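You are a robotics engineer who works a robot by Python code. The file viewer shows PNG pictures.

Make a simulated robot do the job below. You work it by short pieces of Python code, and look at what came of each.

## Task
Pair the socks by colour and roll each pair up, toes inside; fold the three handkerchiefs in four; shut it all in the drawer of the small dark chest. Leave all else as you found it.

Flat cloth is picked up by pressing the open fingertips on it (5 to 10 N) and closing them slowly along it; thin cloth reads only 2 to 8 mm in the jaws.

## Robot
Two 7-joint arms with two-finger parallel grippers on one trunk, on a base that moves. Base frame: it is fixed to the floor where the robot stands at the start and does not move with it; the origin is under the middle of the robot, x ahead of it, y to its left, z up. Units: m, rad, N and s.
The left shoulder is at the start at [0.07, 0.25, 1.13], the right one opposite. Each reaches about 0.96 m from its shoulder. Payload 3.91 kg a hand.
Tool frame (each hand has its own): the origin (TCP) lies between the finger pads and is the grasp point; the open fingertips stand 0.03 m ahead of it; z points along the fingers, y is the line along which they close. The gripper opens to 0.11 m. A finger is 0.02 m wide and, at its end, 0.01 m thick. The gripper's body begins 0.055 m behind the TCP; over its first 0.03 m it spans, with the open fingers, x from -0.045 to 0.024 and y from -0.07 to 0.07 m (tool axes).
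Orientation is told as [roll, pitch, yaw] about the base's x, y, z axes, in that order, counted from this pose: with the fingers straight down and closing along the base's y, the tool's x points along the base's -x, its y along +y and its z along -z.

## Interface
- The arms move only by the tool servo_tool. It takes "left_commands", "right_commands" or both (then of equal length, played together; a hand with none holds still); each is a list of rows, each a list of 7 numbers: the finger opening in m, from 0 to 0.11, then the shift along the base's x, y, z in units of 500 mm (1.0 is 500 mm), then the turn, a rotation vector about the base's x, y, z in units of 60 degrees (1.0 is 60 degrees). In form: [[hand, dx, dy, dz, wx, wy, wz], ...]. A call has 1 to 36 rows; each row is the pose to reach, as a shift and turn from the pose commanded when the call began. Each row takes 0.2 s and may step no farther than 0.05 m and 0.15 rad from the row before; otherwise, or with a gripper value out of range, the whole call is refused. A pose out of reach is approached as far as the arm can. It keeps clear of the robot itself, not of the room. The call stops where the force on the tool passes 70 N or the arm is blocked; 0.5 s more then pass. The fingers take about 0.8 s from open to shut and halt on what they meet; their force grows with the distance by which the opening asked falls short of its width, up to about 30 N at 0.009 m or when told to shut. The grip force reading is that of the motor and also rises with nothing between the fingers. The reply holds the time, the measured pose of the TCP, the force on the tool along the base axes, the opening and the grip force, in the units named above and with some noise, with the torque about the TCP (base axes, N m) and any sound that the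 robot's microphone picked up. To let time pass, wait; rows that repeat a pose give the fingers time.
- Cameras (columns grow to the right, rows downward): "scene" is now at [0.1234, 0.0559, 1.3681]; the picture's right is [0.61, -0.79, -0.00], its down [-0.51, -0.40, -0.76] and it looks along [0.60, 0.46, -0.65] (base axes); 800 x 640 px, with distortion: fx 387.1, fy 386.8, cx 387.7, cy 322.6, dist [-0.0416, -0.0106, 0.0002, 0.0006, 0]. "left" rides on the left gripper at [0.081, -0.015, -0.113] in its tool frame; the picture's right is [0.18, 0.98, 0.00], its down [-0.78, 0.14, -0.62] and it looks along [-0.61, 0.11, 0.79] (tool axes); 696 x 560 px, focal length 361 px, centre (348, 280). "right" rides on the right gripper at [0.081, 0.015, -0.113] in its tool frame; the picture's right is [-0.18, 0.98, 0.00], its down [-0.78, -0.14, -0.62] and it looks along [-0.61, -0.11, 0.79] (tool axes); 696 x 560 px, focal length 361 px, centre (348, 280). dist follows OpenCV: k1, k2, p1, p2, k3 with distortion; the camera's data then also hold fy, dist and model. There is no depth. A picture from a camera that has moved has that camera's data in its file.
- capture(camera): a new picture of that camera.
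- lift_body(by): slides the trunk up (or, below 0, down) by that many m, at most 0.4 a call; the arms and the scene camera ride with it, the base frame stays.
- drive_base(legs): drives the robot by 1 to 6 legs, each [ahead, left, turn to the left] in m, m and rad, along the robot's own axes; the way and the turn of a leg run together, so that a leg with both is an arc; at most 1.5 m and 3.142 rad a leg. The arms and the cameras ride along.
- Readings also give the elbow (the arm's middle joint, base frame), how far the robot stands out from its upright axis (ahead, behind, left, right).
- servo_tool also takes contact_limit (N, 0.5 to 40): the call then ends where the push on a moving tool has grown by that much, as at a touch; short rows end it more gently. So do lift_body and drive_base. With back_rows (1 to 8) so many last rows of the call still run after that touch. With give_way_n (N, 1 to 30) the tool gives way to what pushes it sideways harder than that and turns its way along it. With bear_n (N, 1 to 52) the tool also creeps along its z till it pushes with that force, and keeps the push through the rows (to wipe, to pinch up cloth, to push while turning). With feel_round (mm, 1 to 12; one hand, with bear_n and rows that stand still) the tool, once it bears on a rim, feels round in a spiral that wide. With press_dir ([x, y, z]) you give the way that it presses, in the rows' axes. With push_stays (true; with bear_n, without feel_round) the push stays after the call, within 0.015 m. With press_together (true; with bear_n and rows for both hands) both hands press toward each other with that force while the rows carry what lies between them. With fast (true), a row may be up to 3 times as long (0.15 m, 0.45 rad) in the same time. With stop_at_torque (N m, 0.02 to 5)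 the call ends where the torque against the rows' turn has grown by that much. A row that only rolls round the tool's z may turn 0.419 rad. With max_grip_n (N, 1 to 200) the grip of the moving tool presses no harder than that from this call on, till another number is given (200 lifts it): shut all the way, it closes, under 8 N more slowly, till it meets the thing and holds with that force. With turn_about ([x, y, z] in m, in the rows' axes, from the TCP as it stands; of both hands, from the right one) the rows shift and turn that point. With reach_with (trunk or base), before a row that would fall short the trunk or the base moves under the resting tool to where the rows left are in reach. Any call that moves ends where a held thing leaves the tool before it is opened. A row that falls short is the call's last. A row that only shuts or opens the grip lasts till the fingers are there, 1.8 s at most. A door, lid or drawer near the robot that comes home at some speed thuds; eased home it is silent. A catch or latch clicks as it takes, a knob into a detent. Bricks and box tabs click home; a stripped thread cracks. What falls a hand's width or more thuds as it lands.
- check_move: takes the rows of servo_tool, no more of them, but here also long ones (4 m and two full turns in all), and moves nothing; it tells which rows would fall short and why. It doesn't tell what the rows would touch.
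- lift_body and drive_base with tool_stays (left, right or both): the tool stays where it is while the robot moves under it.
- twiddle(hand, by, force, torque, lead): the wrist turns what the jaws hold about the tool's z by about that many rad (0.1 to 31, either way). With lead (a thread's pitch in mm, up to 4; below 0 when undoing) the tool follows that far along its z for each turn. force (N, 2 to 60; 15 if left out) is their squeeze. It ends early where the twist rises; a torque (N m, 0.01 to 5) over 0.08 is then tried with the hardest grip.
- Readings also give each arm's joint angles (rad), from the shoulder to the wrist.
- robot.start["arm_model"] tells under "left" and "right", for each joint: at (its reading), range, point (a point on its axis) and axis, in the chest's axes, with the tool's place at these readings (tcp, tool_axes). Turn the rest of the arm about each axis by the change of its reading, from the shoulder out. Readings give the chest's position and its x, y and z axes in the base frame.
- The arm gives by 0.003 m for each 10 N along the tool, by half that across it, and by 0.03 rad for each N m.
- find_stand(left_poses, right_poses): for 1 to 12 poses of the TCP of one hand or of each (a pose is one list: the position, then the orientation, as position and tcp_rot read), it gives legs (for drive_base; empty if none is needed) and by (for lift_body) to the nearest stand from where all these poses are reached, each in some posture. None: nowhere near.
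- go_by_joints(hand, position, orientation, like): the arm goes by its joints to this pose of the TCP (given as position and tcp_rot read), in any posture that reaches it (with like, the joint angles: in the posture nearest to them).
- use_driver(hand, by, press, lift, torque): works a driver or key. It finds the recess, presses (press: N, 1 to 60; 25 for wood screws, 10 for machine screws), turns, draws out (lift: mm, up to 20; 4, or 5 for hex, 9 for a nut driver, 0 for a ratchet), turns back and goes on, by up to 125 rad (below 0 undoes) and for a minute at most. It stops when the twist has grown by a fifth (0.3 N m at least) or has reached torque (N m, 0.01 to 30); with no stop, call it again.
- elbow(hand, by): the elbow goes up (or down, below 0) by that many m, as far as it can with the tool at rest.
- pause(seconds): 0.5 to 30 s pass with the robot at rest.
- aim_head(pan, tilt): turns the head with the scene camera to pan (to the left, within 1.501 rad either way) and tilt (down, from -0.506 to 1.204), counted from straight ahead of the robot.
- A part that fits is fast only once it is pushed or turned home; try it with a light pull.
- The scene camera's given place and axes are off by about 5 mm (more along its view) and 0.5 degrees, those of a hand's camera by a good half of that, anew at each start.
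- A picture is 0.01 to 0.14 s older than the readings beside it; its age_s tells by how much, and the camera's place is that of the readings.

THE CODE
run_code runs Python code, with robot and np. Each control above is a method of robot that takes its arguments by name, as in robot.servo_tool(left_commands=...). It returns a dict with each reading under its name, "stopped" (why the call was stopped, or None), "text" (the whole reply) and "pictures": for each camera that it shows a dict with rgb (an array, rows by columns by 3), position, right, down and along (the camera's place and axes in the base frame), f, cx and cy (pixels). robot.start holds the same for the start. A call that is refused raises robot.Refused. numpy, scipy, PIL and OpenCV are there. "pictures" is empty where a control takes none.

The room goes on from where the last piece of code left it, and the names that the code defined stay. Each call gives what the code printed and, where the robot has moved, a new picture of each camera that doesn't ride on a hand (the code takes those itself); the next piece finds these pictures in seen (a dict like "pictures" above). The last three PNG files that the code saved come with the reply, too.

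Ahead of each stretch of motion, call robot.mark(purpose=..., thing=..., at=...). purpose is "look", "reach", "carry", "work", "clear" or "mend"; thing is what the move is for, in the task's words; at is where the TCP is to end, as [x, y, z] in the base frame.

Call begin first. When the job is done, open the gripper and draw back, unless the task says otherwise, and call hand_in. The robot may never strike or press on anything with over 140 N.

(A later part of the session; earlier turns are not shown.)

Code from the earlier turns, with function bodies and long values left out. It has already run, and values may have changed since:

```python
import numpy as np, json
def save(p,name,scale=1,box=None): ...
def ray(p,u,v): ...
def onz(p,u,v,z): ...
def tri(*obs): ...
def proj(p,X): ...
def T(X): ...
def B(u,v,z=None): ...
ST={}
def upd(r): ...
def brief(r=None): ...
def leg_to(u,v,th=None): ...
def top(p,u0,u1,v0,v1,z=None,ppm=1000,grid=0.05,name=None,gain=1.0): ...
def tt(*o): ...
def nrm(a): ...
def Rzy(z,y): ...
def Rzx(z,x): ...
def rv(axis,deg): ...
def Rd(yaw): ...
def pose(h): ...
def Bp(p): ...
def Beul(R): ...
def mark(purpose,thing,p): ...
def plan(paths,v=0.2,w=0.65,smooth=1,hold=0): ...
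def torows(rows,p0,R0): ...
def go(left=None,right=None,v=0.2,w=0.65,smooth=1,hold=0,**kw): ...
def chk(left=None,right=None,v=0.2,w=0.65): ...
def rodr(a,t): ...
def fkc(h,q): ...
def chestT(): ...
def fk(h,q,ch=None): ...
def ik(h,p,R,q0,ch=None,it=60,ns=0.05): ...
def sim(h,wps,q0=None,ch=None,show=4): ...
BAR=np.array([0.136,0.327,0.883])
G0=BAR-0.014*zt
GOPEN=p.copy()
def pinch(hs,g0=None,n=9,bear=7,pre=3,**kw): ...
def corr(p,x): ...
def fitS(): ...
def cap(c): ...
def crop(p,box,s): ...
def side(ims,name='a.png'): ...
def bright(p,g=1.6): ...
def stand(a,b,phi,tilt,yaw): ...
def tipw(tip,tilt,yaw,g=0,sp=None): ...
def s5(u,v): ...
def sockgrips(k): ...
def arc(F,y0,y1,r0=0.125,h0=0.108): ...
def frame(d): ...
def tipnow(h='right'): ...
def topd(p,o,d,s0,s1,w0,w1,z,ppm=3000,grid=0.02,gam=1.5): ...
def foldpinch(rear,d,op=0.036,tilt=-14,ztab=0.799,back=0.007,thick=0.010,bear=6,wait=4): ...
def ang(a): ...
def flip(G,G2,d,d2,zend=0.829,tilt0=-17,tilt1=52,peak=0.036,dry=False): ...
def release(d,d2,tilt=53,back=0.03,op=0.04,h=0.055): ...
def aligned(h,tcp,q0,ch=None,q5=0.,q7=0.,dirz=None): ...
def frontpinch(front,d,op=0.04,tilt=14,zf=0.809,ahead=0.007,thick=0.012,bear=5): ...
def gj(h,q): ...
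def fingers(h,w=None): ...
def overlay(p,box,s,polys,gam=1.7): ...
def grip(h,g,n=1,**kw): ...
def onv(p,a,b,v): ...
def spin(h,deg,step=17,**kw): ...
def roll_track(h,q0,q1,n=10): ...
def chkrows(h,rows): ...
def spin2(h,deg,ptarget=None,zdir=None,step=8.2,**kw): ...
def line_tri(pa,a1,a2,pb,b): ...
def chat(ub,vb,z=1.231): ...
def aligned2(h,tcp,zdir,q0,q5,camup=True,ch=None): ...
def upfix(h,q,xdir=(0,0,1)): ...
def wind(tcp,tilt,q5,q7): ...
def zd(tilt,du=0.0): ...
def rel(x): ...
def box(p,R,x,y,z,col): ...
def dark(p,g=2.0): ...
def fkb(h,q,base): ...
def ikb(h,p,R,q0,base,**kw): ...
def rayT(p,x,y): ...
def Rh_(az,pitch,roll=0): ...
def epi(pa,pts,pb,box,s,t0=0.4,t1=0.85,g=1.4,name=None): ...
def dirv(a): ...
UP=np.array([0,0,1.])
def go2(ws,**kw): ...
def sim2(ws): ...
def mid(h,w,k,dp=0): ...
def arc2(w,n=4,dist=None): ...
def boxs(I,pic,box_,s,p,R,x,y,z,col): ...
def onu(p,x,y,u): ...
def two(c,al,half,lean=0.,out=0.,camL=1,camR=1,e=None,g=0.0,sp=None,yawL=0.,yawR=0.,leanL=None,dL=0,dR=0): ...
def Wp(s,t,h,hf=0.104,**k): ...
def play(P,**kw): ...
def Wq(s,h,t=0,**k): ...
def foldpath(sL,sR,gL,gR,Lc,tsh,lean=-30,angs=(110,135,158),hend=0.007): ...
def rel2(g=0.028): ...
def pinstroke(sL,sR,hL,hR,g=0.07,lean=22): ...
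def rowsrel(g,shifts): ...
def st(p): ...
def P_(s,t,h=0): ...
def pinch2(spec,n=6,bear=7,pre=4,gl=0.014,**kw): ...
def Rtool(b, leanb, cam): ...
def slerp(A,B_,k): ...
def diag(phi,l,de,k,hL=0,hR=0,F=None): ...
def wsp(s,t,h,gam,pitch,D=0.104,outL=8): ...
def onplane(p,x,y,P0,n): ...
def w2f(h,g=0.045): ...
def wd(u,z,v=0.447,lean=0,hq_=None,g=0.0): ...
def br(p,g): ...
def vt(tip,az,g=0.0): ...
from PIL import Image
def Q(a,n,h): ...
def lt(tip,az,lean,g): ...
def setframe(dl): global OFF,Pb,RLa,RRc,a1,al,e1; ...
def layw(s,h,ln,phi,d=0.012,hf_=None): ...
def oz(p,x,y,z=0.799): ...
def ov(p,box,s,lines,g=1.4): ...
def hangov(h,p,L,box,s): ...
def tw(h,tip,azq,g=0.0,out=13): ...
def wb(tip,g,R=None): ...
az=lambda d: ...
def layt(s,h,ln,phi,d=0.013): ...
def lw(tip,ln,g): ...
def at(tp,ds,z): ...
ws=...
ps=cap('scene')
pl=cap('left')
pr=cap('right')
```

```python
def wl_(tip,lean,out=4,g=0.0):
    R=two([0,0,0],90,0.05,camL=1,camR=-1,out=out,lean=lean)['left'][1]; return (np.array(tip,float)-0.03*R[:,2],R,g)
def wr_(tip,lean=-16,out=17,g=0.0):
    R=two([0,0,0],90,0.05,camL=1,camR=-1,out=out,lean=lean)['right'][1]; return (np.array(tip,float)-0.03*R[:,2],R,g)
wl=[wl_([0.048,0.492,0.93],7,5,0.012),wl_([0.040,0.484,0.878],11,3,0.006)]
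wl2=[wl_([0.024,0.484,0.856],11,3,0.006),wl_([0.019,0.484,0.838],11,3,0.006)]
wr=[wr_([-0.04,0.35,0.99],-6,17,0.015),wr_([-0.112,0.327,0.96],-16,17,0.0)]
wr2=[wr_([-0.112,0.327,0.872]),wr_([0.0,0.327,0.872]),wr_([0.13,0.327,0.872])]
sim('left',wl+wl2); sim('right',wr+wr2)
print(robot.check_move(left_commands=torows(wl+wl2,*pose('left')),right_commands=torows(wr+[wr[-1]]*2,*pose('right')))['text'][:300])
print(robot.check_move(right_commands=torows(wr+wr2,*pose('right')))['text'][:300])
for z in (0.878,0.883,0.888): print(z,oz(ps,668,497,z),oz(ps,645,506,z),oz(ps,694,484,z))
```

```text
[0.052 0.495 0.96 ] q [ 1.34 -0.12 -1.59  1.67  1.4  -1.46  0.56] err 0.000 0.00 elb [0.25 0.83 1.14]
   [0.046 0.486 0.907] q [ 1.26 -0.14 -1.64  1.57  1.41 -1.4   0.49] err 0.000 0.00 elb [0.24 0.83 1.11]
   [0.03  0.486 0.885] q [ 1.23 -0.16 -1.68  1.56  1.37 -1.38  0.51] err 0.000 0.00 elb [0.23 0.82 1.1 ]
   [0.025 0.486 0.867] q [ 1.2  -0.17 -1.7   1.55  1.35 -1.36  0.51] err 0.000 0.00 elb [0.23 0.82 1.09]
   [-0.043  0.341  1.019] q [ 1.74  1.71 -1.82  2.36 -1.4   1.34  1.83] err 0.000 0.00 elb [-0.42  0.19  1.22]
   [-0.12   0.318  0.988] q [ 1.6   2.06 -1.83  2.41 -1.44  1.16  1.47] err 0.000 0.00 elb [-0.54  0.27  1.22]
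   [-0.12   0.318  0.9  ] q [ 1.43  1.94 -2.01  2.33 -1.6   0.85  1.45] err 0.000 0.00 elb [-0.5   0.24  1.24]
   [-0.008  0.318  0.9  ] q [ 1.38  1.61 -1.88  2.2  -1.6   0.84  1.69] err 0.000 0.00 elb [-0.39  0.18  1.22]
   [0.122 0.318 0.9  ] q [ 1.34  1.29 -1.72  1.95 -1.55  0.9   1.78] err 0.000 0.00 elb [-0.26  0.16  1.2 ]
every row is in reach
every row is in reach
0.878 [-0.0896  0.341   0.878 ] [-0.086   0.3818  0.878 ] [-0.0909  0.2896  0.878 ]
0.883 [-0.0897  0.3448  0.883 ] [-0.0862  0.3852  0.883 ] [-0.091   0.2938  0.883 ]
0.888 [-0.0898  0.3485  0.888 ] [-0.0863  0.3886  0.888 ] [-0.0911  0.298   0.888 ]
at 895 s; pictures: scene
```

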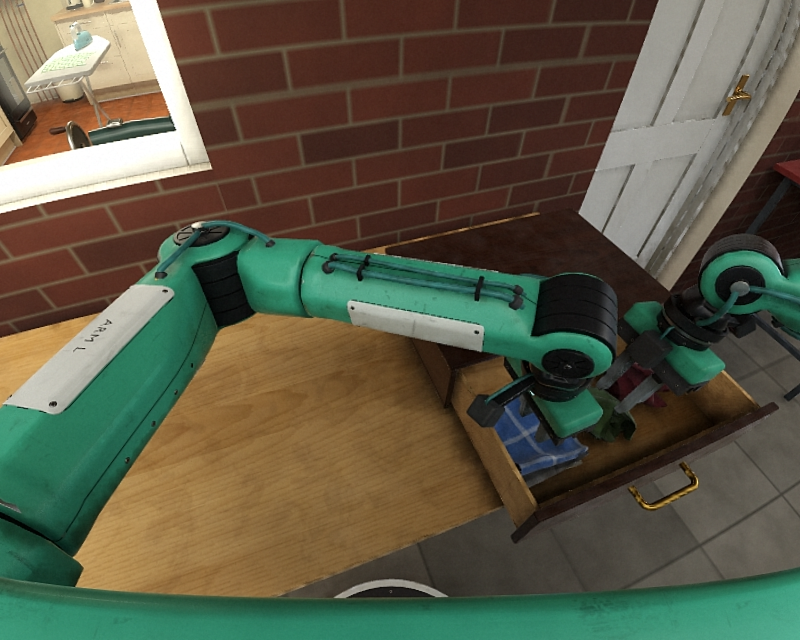

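```python
wr=[wr_([-0.04,0.355,0.99],-6,17,0.015),wr_([-0.118,0.333,0.96],-16,17,0.0)]
mark('work','blue handkerchief',wl2[-1][0])
go(left=wl,right=wr,v=0.12)
r=go(left=wl2,v=0.04,smooth=0,contact_limit=5); brief()
p,R=pose('left')
mark('clear','blue handkerchief',wl_([0.05,0.5,0.975],5,6,0.02)[0])
go(left=[(p+0.03*UP+np.array([0.002,0,0]),R,0.006),wl_([0.05,0.5,0.975],5,6,0.02)],v=0.12,hold=1); brief()
ps=cap('scene'); pl=cap('left'); pr=cap('right')
side([crop(br(pl,1.4),(200,40,560,320),2),crop(br(pr,1.4),(0,0,696,400),1)],'a.png')
side([crop(br(ps,1.7),(440,330,700,520),4)],'c.png')
```

```text
t=899.7 stop=None base=[0.0383, 0.8503, 0.006] T=[-0.2325  0.8211] chestz=1.2332
 left: T=[0.0247 0.4856 0.8676] rot=[-0.187, -0.058, -1.206] F=[1.2, -0.4, 0.2] w=0.0057 g=0.1 q=[1.166, -0.164, -1.674, 1.552, 1.304, -1.388, 0.511] elb=[0.2257 0.8302 1.078 ]
 right: T=[-0.126   0.3236  0.9876] rot=[-0.298, -0.286, 2.007] F=[-0.1, -0.8, -0.3] w=0.0 g=17.7 q=[1.778, 2.121, -1.951, 2.431, -1.482, 1.253, 1.463] elb=[-0.5481  0.2944  1.1869]
t=902.0 stop=None base=[0.0383, 0.8503, 0.006] T=[-0.2325  0.8211] chestz=1.2325
 left: T=[0.0531 0.5034 1.005 ] rot=[-0.096, -0.103, -1.211] F=[0.5, -0.6, -0.2] w=0.0204 g=0.1 q=[1.368, -0.106, -1.504, 1.735, 1.403, -1.55, 0.6] elb=[0.2603 0.8407 1.1547]
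 right: T=[-0.126   0.3237  0.9877] rot=[-0.298, -0.286, 2.007] F=[-0.4, -0.7, -0.3] w=0.0 g=17.9 q=[1.778, 2.122, -1.948, 2.431, -1.478, 1.255, 1.463] elb=[-0.548   0.2943  1.1861]
at 902 s; pictures: scene, a.png, c.png
```

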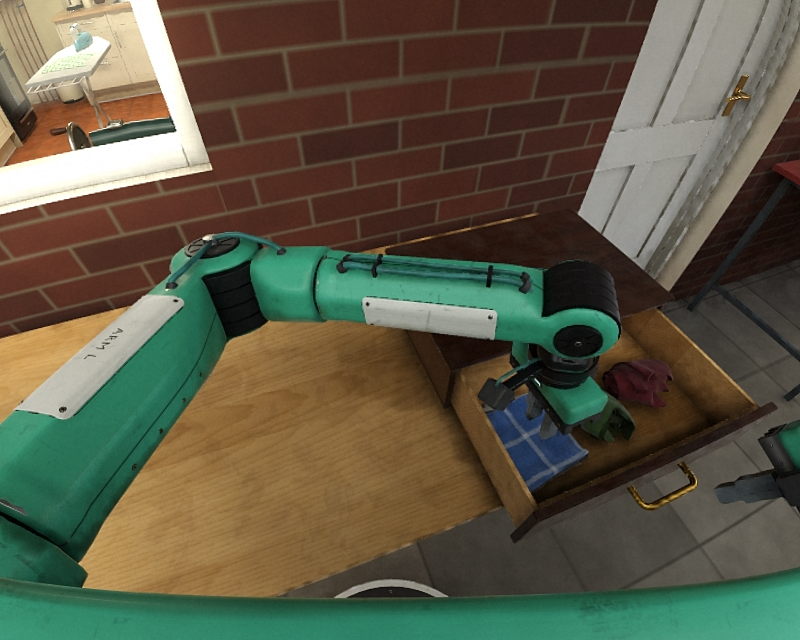

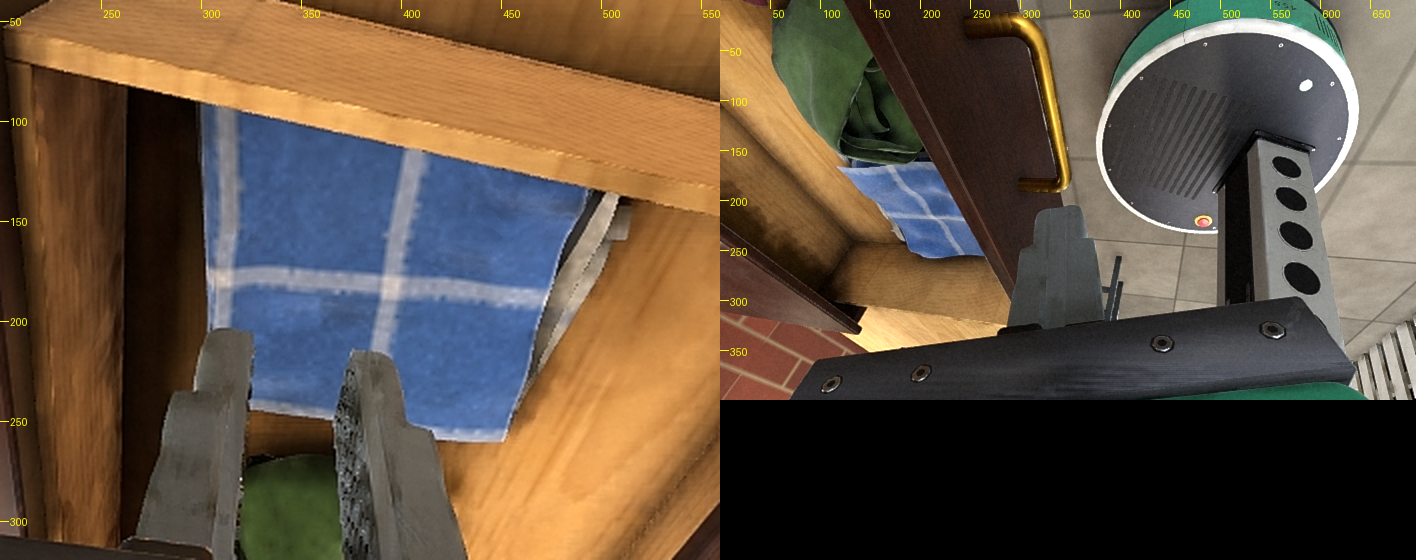

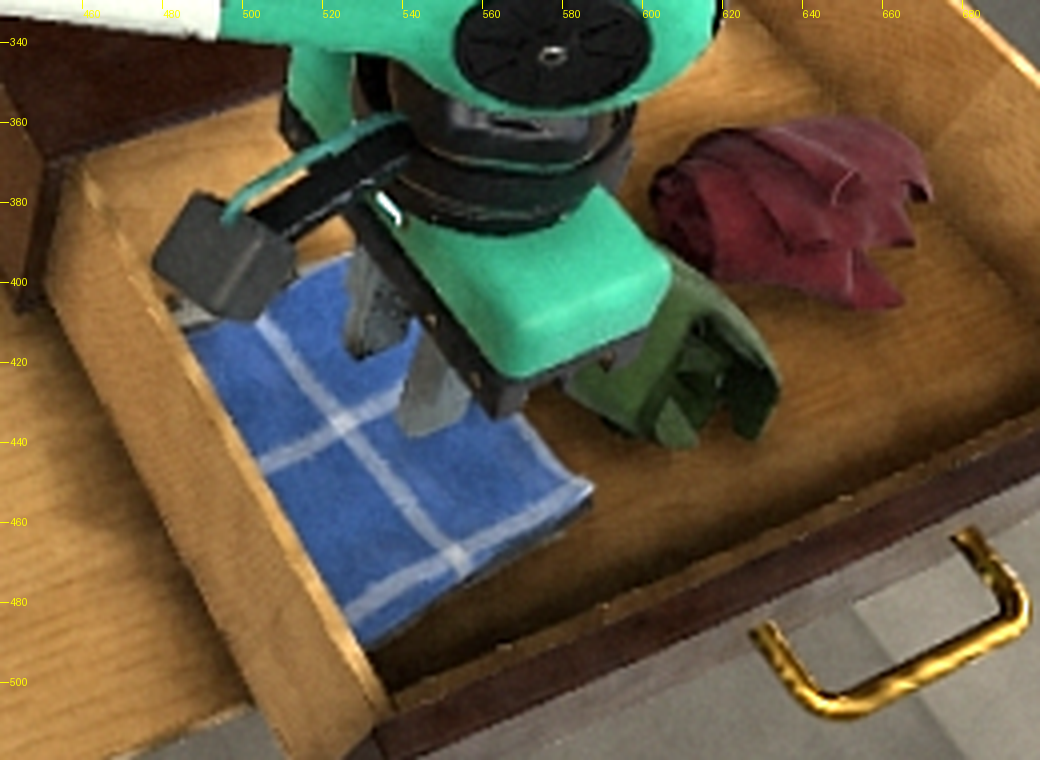

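```python
print('bar L',tt((ps,647,505),(pr,343,185)),'bar R',tt((ps,694,482),(pr,312,28)))
side([crop(br(pr,1.8),(0,0,260,200),4)],'a.png')
side([crop(br(pl,1.6),(260,230,460,330),5)],'b.png')
```

```text
bar L (array([-0.0881,  0.3791,  0.8803]), [0.0011, 0.0011]) bar R (array([-0.09  ,  0.2845,  0.8758]), [0.0006, 0.0006])
at 902 s; pictures: a.png, b.png
```

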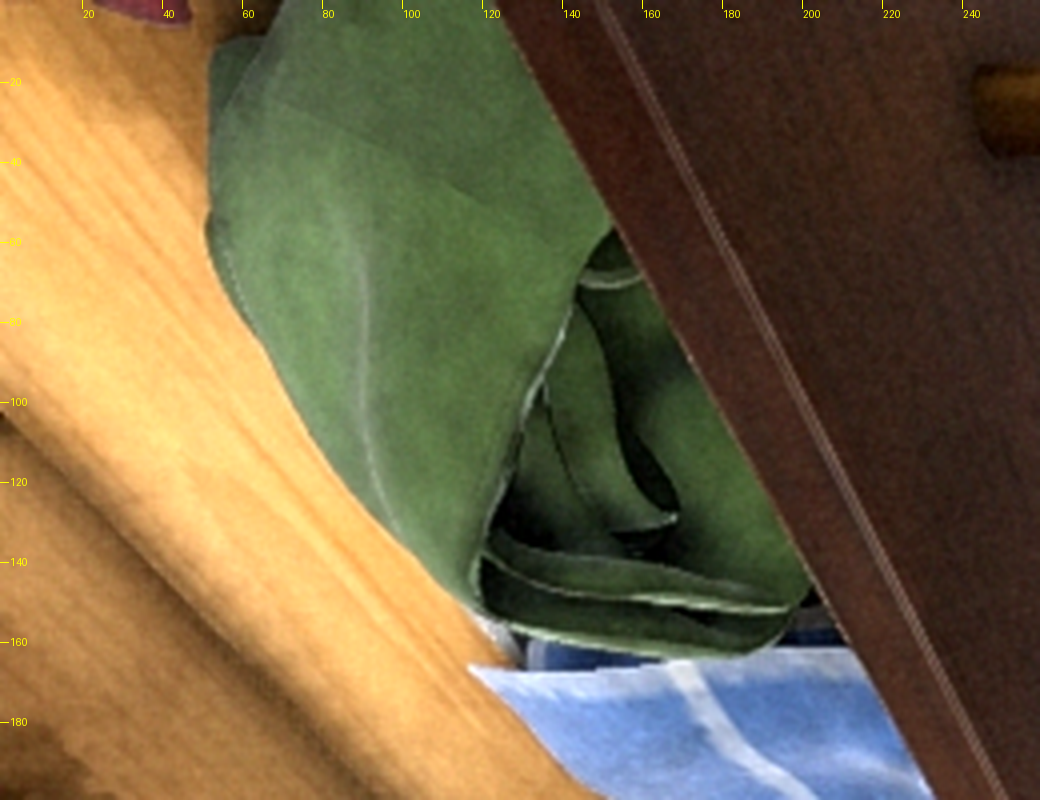

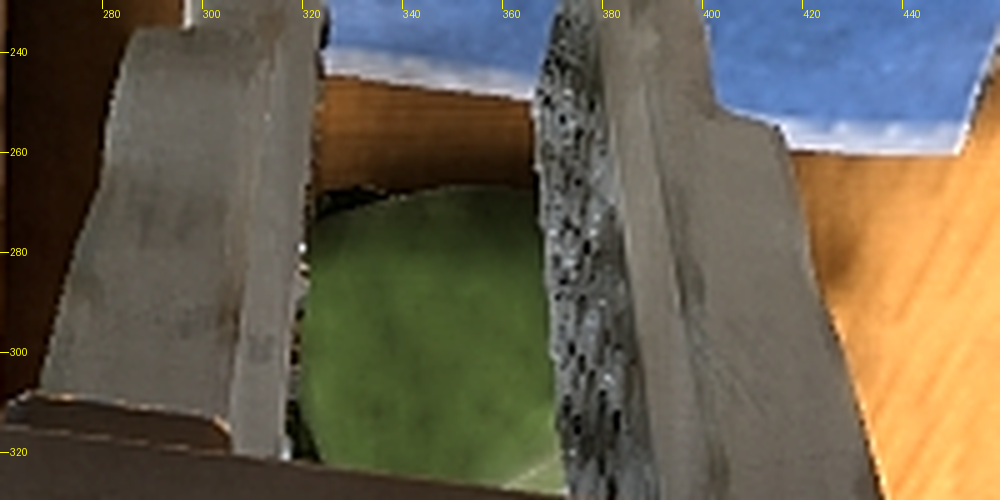

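```python
print('green top',tt((ps,613,409),(pr,118,145)))
wl=[wl_([0.08,0.62,1.02],0,4,0.04),vt([0.20,0.95,1.02],75,0.06)]
wr=[wr_([-0.118,0.332,0.91]),wr_([-0.112,0.332,0.869])]
mark('reach','drawer',wr[-1][0])
go(left=wl,right=wr,v=0.2,hold=1); brief()
ps=cap('scene'); pr=cap('right')
side([crop(br(pr,1.4),(0,0,696,400),1.4)],'a.png')
side([crop(br(ps,1.7),(440,290,800,540),3.2)],'c.png')
```

```text
green top (array([0.051 , 0.3322, 0.8993]), [0.0021, 0.0021])
t=905.5 stop=None base=[0.0383, 0.8503, 0.006] T=[-0.2325  0.8211] chestz=1.2324
 left: T=[0.1994 0.9508 1.05  ] rot=[0.005, 0.0, -1.482] F=[0.8, -0.5, -0.4] w=0.0597 g=0.0 q=[1.407, 1.203, -1.36, 2.475, 1.573, -1.651, -0.223] elb=[0.1918 1.321  1.2098]
 right: T=[-0.1195  0.3242  0.8967] rot=[-0.286, -0.286, 2.009] F=[-0.6, -0.3, -0.3] w=0.0 g=17.8 q=[1.653, 1.984, -2.183, 2.328, -1.644, 0.942, 1.449] elb=[-0.5145  0.2586  1.2092]
at 905 s; pictures: scene, a.png, c.png
```

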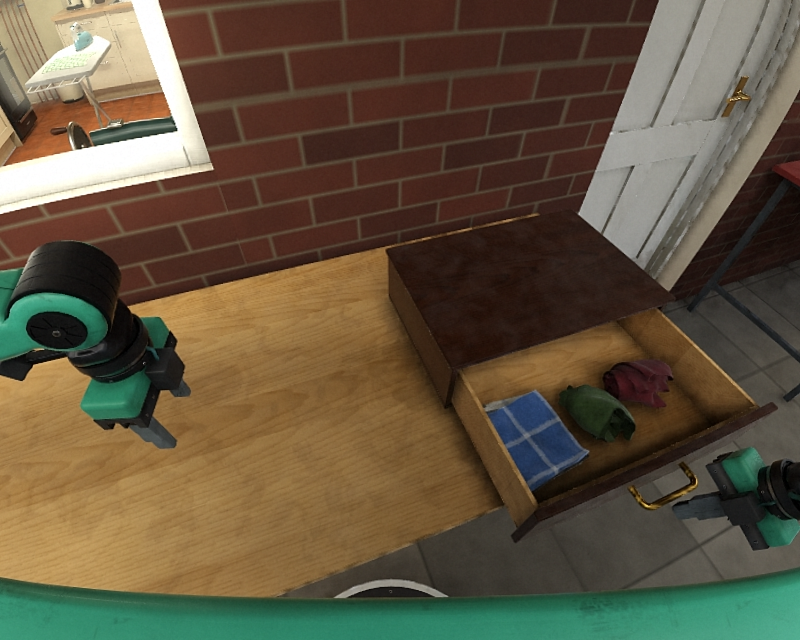

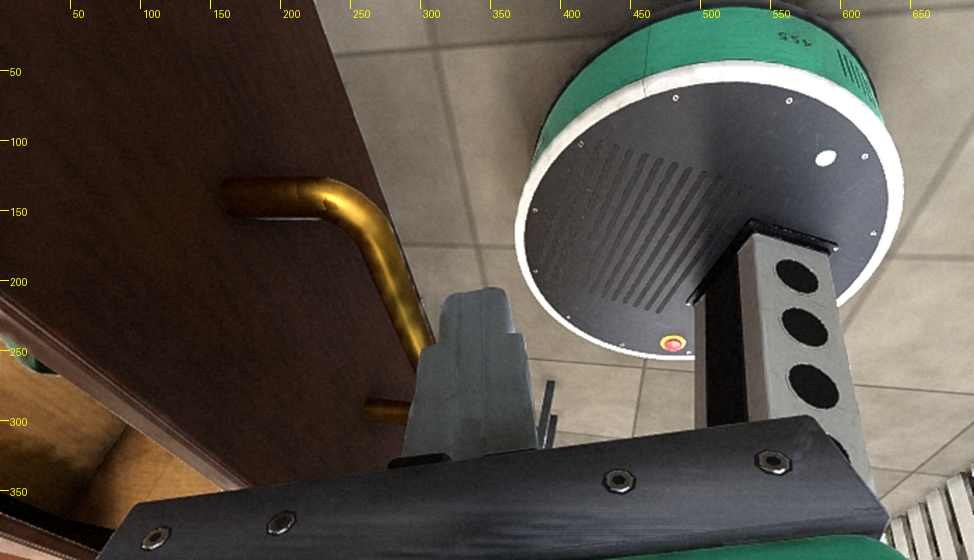

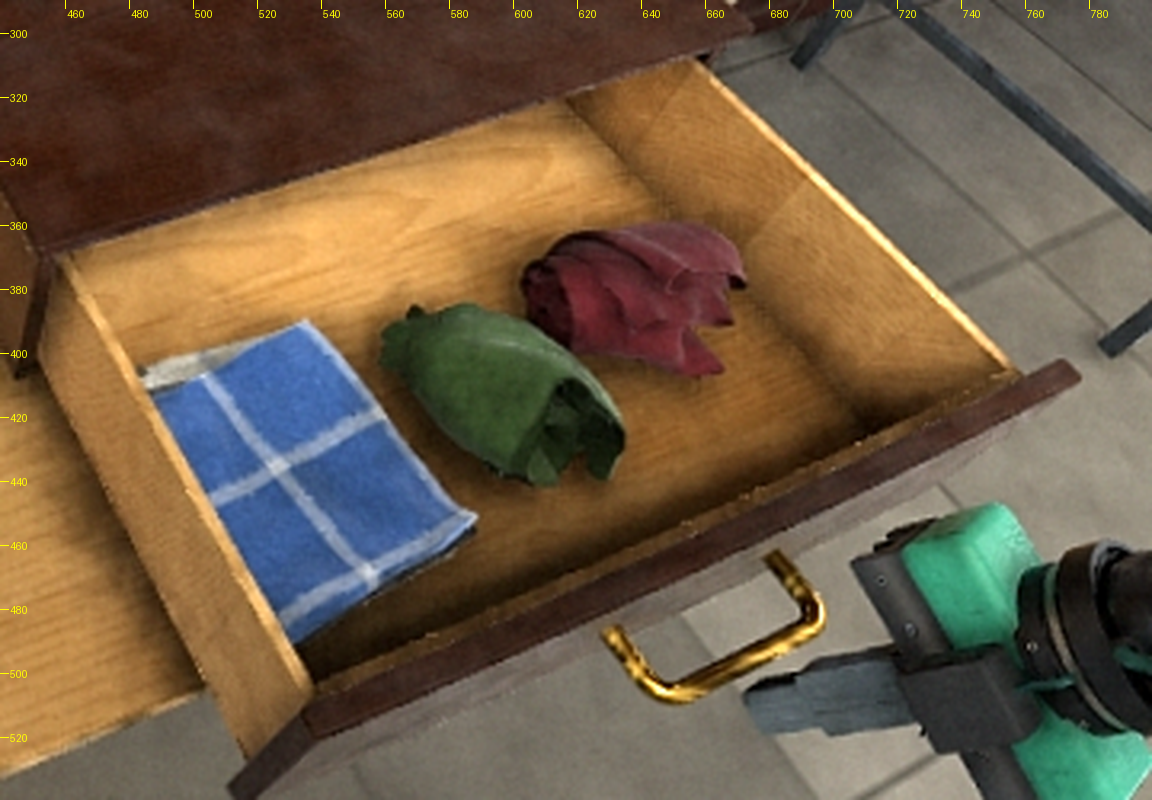

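```python
mark('work','drawer',wr_([0.121,0.329,0.869])[0])
r=go(right=[wr_([-0.092,0.332,0.869])+(0.035,),wr_([0.07,0.33,0.869])+(0.08,),wr_([0.085,0.33,0.869])+(0.04,)]); brief()
F=np.array(ST['right_force']) if 'right_force' in ST else None
print(r['text'][:900])
ps=cap('scene'); pr=cap('right')
side([crop(br(pr,1.6),(0,0,696,400),1.4)],'a.png')
```

```text
t=909.2 stop=None base=[0.0383, 0.8503, 0.006] T=[-0.2325  0.8211] chestz=1.2321
 left: T=[0.1992 0.95   1.0505] rot=[0.005, 0.002, -1.478] F=[0.7, -0.7, -0.4] w=0.0597 g=0.0 q=[1.408, 1.201, -1.358, 2.478, 1.574, -1.653, -0.216] elb=[0.1918 1.321  1.2098]
 right: T=[0.0761 0.3205 0.8955] rot=[-0.288, -0.284, 2.009] F=[-2.6, -3.1, -3.0] w=0.0 g=17.5 q=[1.651, 1.374, -2.128, 2.049, -1.543, 0.794, 1.758] elb=[-0.2939  0.1626  1.2302]
clock: 909.2
left_position: [0.399, 1.1204, 1.0505]
left_tcp_rot: [0.005, 0.002, -1.478]
left_force: [0.7, -0.7, -0.4]
left_ft_torque: [0.08, 0.08, -0.01]
left_width: 0.0597
left_gripper_force: 0.0
left_joint angles: [1.408, 1.201, -1.358, 2.478, 1.574, -1.653, -0.216]
left_elbow: [0.264, 1.466, 1.2098]
right_position: [0.5008, 0.4871, 0.8955]
right_tcp_rot: [-0.288, -0.284, 2.009]
right_force: [-2.6, -3.1, -3.0]
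right_ft_torque: [-0.01, 0.0, -0.01]
right_width: 0.0
right_gripper_force: 17.5
right_joint angles: [1.651, 1.374, -2.128, 2.049, -1.543, 0.794, 1.758]
right_elbow: [0.208, 0.2111, 1.2302]
right joints allow a turn about the tool's z of: [1.222, -4.712]
trunk travel left (down, up): [-0.668, 0.272]
robot x, y, heading: [0.0383, 0.8503, 0.006]
stands out: [0.52, 0.29, 0.68, 0.72]
chest position: [0.0407, 0.8477, 1.2321]
chest axes: [[1.0, 0.0074, -0.0026], [-0.0074, 1.0, 0.0008],
at 909 s; pictures: scene, a.png
```

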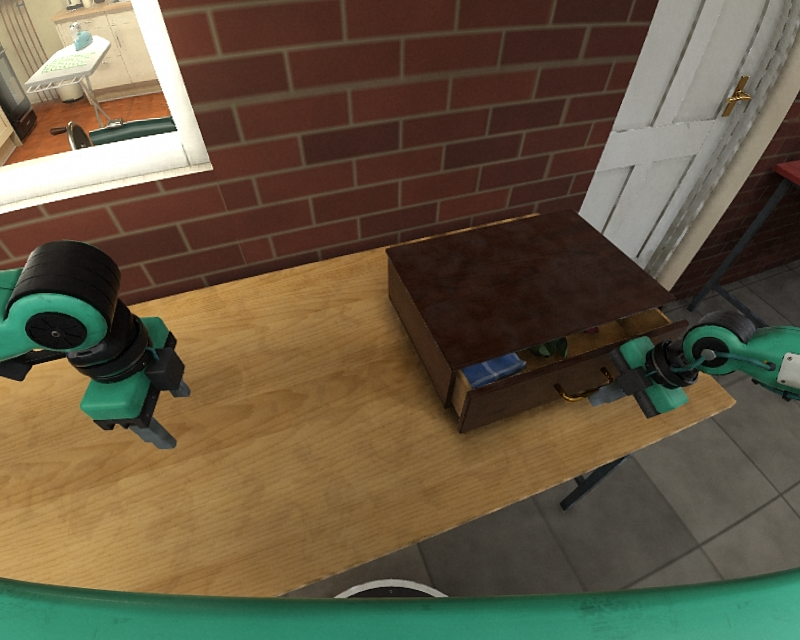

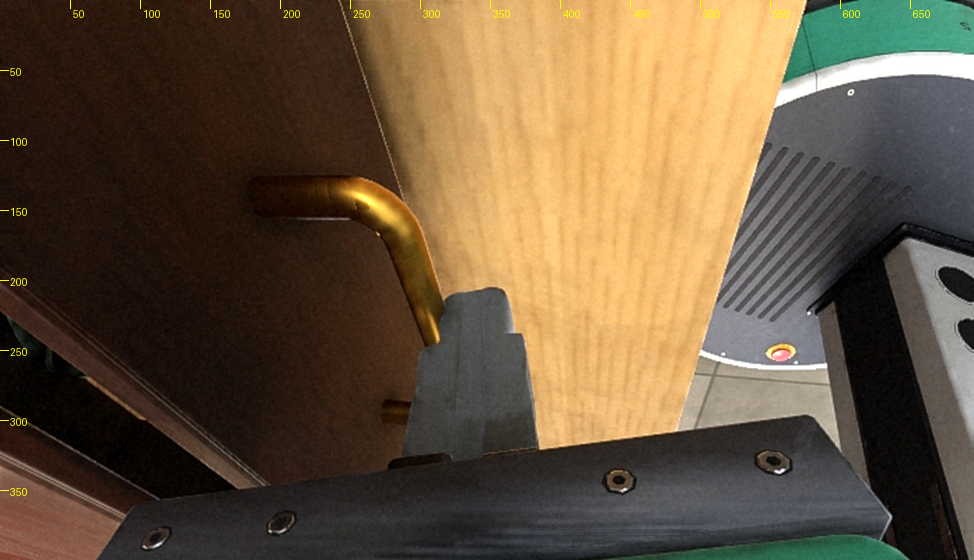

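```python
r=go(right=[wr_([0.11,0.3297,0.869])+(0.025,),wr_([0.134,0.3295,0.869])+(0.012,)],smooth=0,contact_limit=6); brief()
print([l for l in r['text'].split('\n') if 'sound' in l or 'stop' in l.lower()], tipnow('right'))
ps=cap('scene'); pr=cap('right')
side([crop(br(pr,1.8),(0,0,696,400),1.4)],'a.png')
side([crop(br(ps,2.0),(420,270,720,440),3.8)],'c.png')
```

```text
STOP: stopped in row 15 (right hand): the force on the tool changed by as much as was asked; the commanded pose now lies on the row's line, as far along as the tool got
t=912.9 stop=stopped in row 15 (right hand): the force on the tool changed by as much as was asked; the commanded pose now lies on the row's line, as far along as the tool got base=[0.0383, 0.8503, 0.006] T=[-0.2325  0.8211] chestz=1.2321
 left: T=[0.1991 0.9501 1.0504] rot=[0.005, 0.002, -1.478] F=[0.4, -0.8, -0.8] w=0.0597 g=0.1 q=[1.407, 1.201, -1.358, 2.477, 1.574, -1.653, -0.216] elb=[0.1918 1.321  1.2098]
 right: T=[0.1174 0.3212 0.8967] rot=[-0.288, -0.281, 2.0] F=[-5.6, -3.6, -3.1] w=0.0 g=17.3 q=[1.632, 1.269, -2.089, 1.969, -1.508, 0.789, 1.785] elb=[-0.2525  0.1601  1.231 ]
["stopped in row 15 (right hand): the force on the tool changed by as much as was asked; the commanded pose now lies on the row's line, as far along as the tool got"] [0.1253 0.3298 0.8691]
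at 913 s; pictures: scene, a.png, c.png
```

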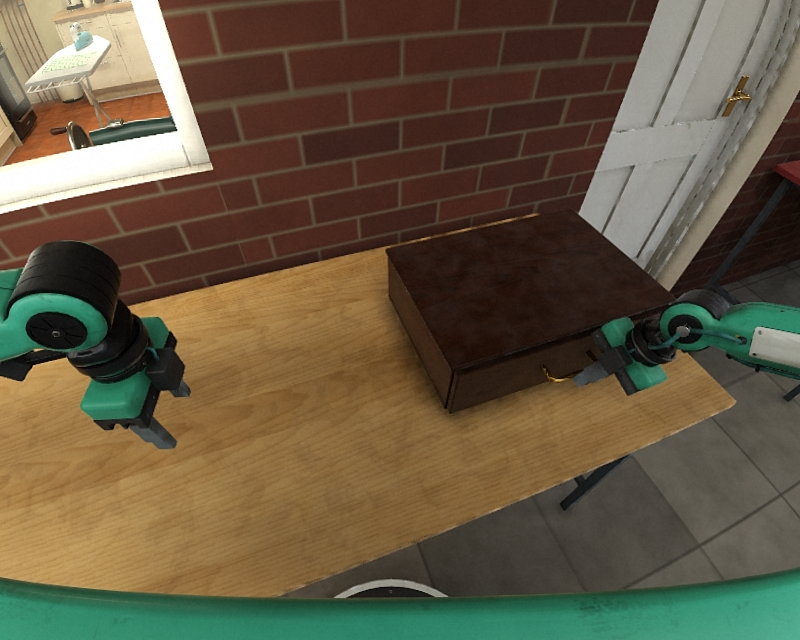

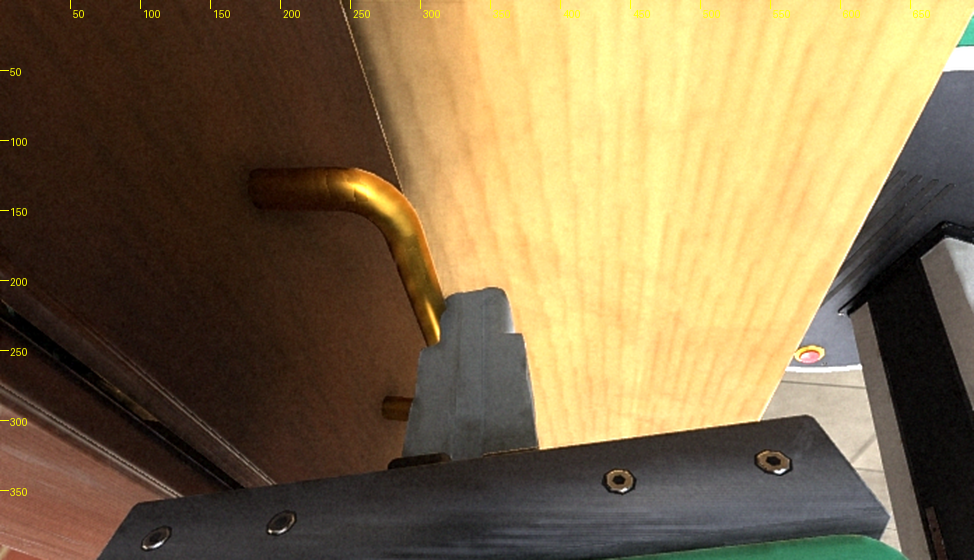

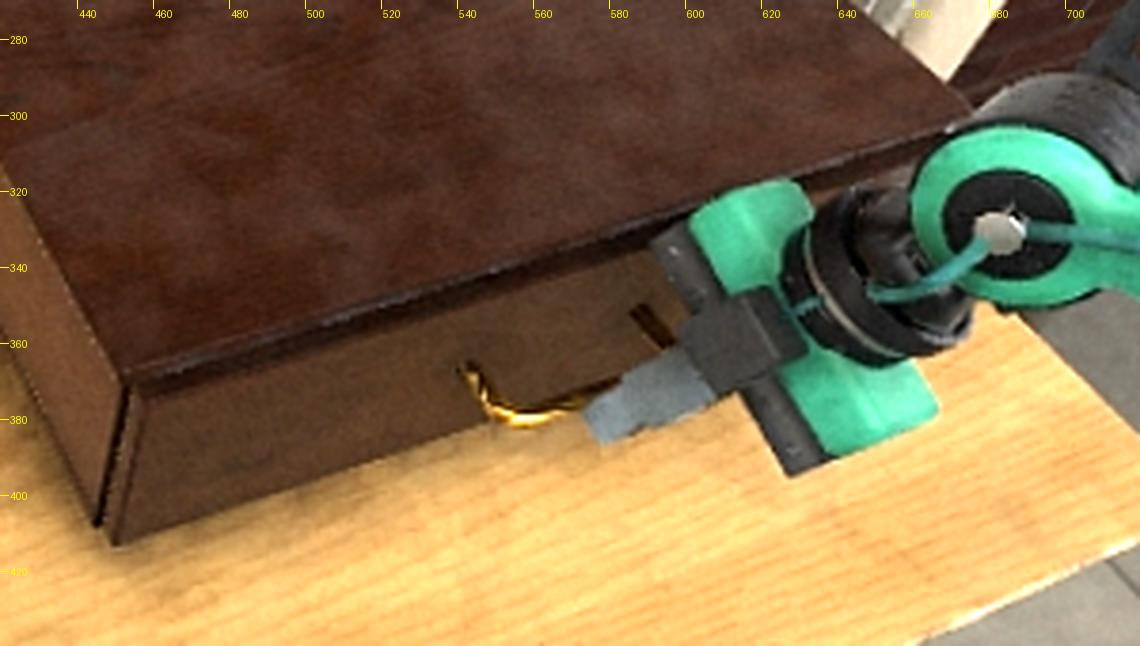

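```python
print('left post base',tt((ps,541.5,365.5),(pr,273,290)),'right post base',tt((ps,587,350.5),(pr,180,134)))
print('BAR',BAR,'G0',G0 if 'G0' in globals() else None,'GOPEN',GOPEN)
p0=robot.start['pictures']['scene']
def px(p,X): return np.round(proj(p,Bp(np.array(X)))[0],1)
print([px(p0,X) for X in((0.17,0.555,0.93),(0.17,0.555,0.81),(0.17,0.095,0.93))])
c=px(p0,(0.17,0.45,0.88)); x,y=int(c[0]),int(c[1])
side([crop(br(p0,2.2),(max(0,x-70),max(0,y-50),min(800,x+70),min(640,y+50)),6)],'a.png')
side([crop(br(ps,2.4),(430,350,500,420),10)],'c.png')
```

```text
left post base (array([0.1753, 0.3778, 0.8767]), [0.0003, 0.0003]) right post base (array([0.1736, 0.2763, 0.8758]), [0.0005, 0.0005])
BAR [0.136 0.327 0.883] G0 [0.1317 0.327  0.8963] GOPEN [-0.0911  0.33    0.8974]
[array([246. , 260.6]), array([257.8, 304.3]), array([457.5, 298.4])]
at 913 s; pictures: a.png, c.png
```

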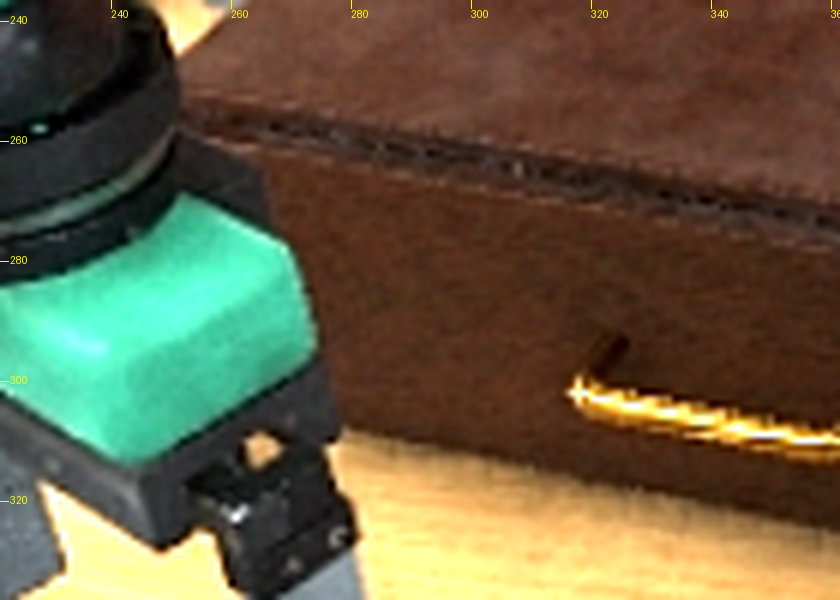

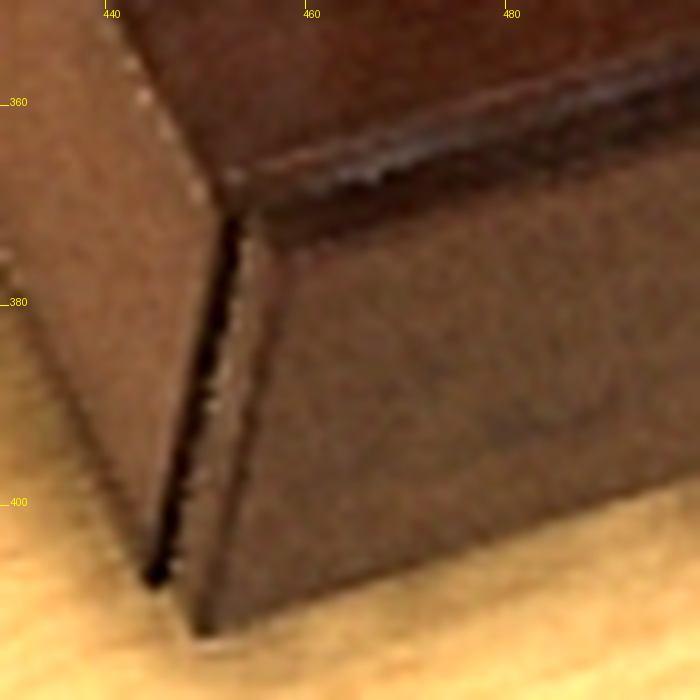

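```python
wr=[wr_([0.085,0.33,0.875],g=0.0),wr_([0.02,0.335,0.97],-8,12,0.06)]
mark('clear','drawer',wr[-1][0])
go(right=wr,v=0.13,hold=2); brief()
ps=cap('scene'); pr=cap('right'); pl=cap('left')
side([crop(br(ps,1.8),(370,190,760,460),2.9)],'c.png')
side([crop(br(pr,1.5),(0,0,696,400),1)],'a.png')
```

```text
t=915.0 stop=None base=[0.0383, 0.8503, 0.006] T=[-0.2325  0.8211] chestz=1.2321
 left: T=[0.1997 0.9504 1.0503] rot=[0.005, 0.002, -1.478] F=[0.5, -0.5, -0.1] w=0.0597 g=0.1 q=[1.407, 1.201, -1.358, 2.477, 1.574, -1.653, -0.216] elb=[0.1918 1.321  1.2098]
 right: T=[0.0168 0.3287 1.    ] rot=[-0.147, -0.209, 1.955] F=[-0.3, -0.9, 0.0] w=0.0603 g=0.2 q=[1.785, 1.55, -1.936, 2.262, -1.513, 1.243, 1.892] elb=[-0.3616  0.1756  1.231 ]
at 915 s; pictures: scene, c.png, a.png
```

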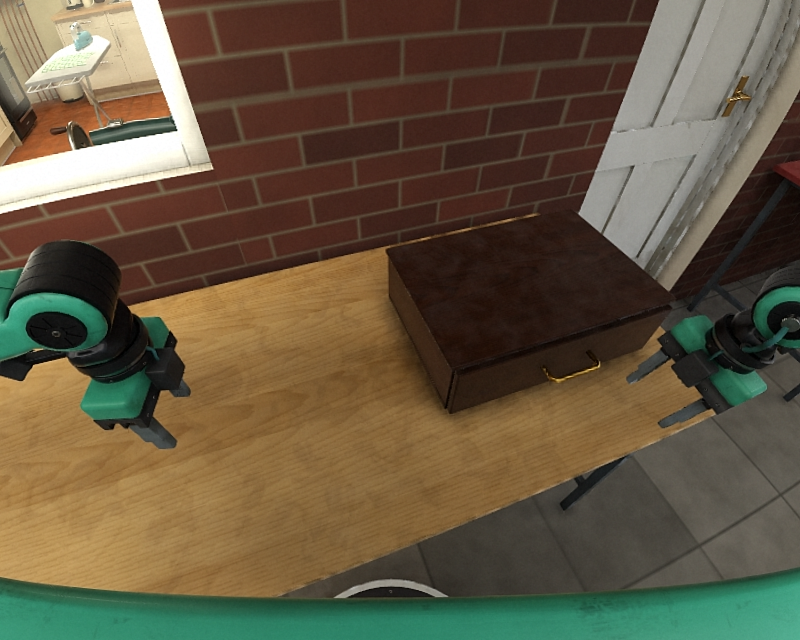

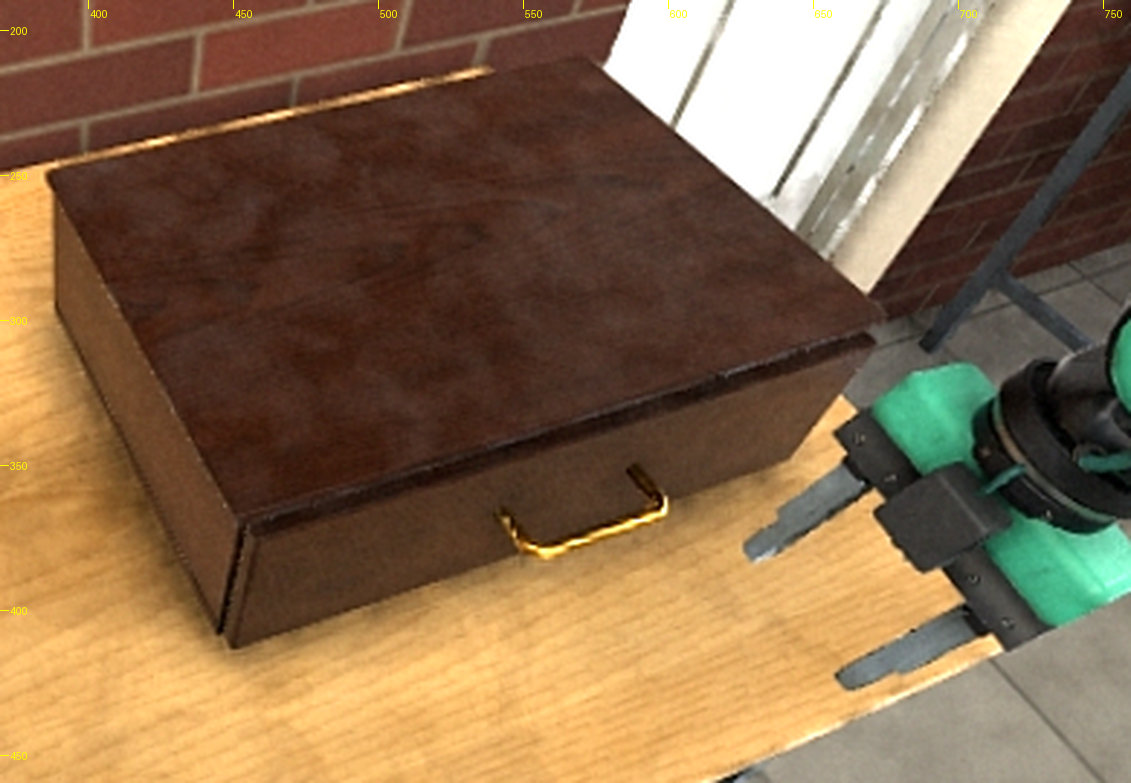

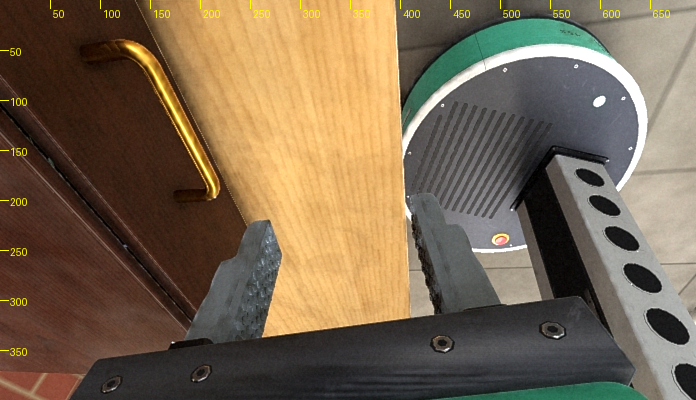

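```python
Image.fromarray(p0['rgb'].astype(np.uint8)).resize((1200,960),Image.LANCZOS).save('a.png')
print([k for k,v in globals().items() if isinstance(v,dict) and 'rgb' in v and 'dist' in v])
```

```text
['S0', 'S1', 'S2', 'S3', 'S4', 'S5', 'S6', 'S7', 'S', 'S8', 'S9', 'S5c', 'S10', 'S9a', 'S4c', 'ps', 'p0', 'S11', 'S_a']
at 915 s; pictures: a.png
```

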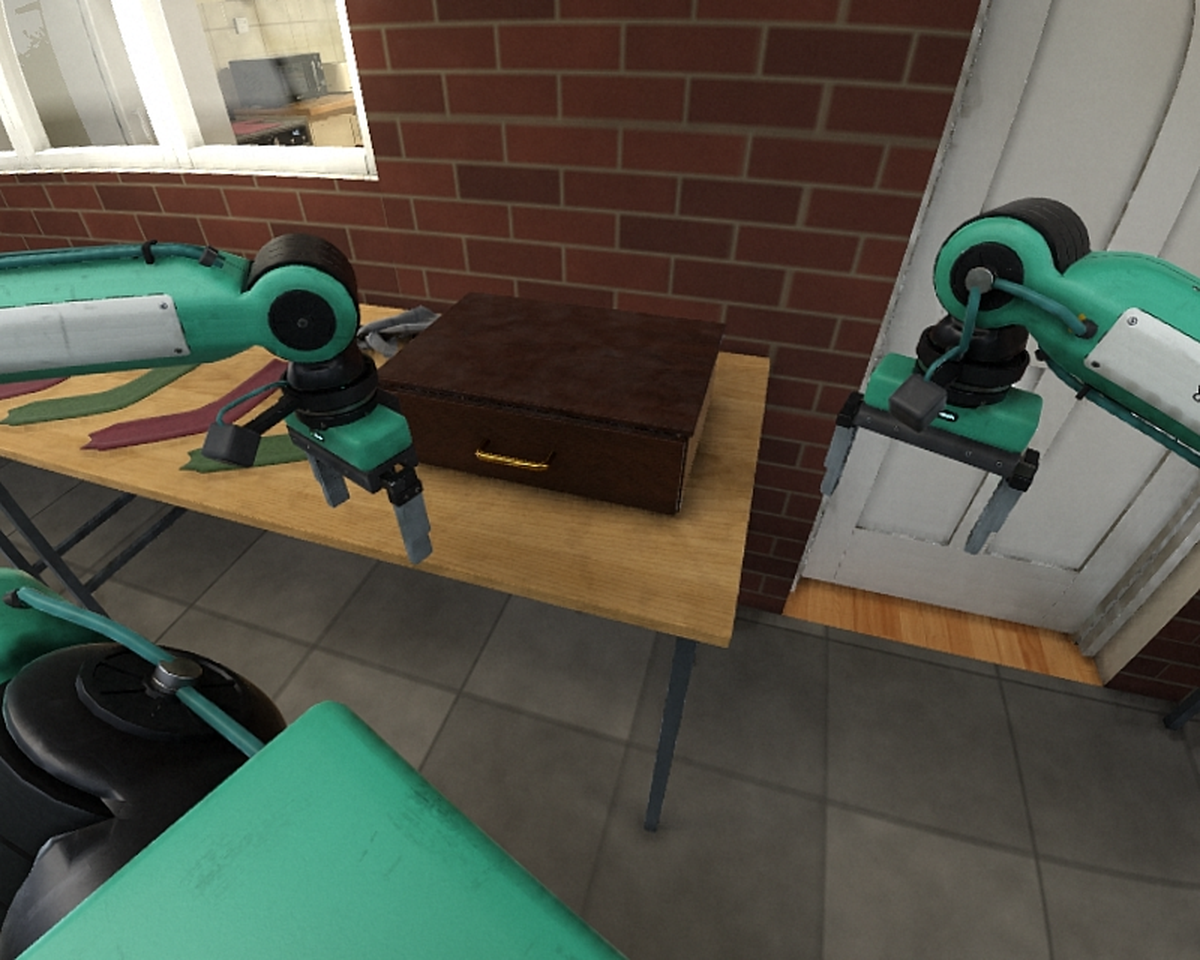

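Request:
hand_in()

```text
Handed in.
```

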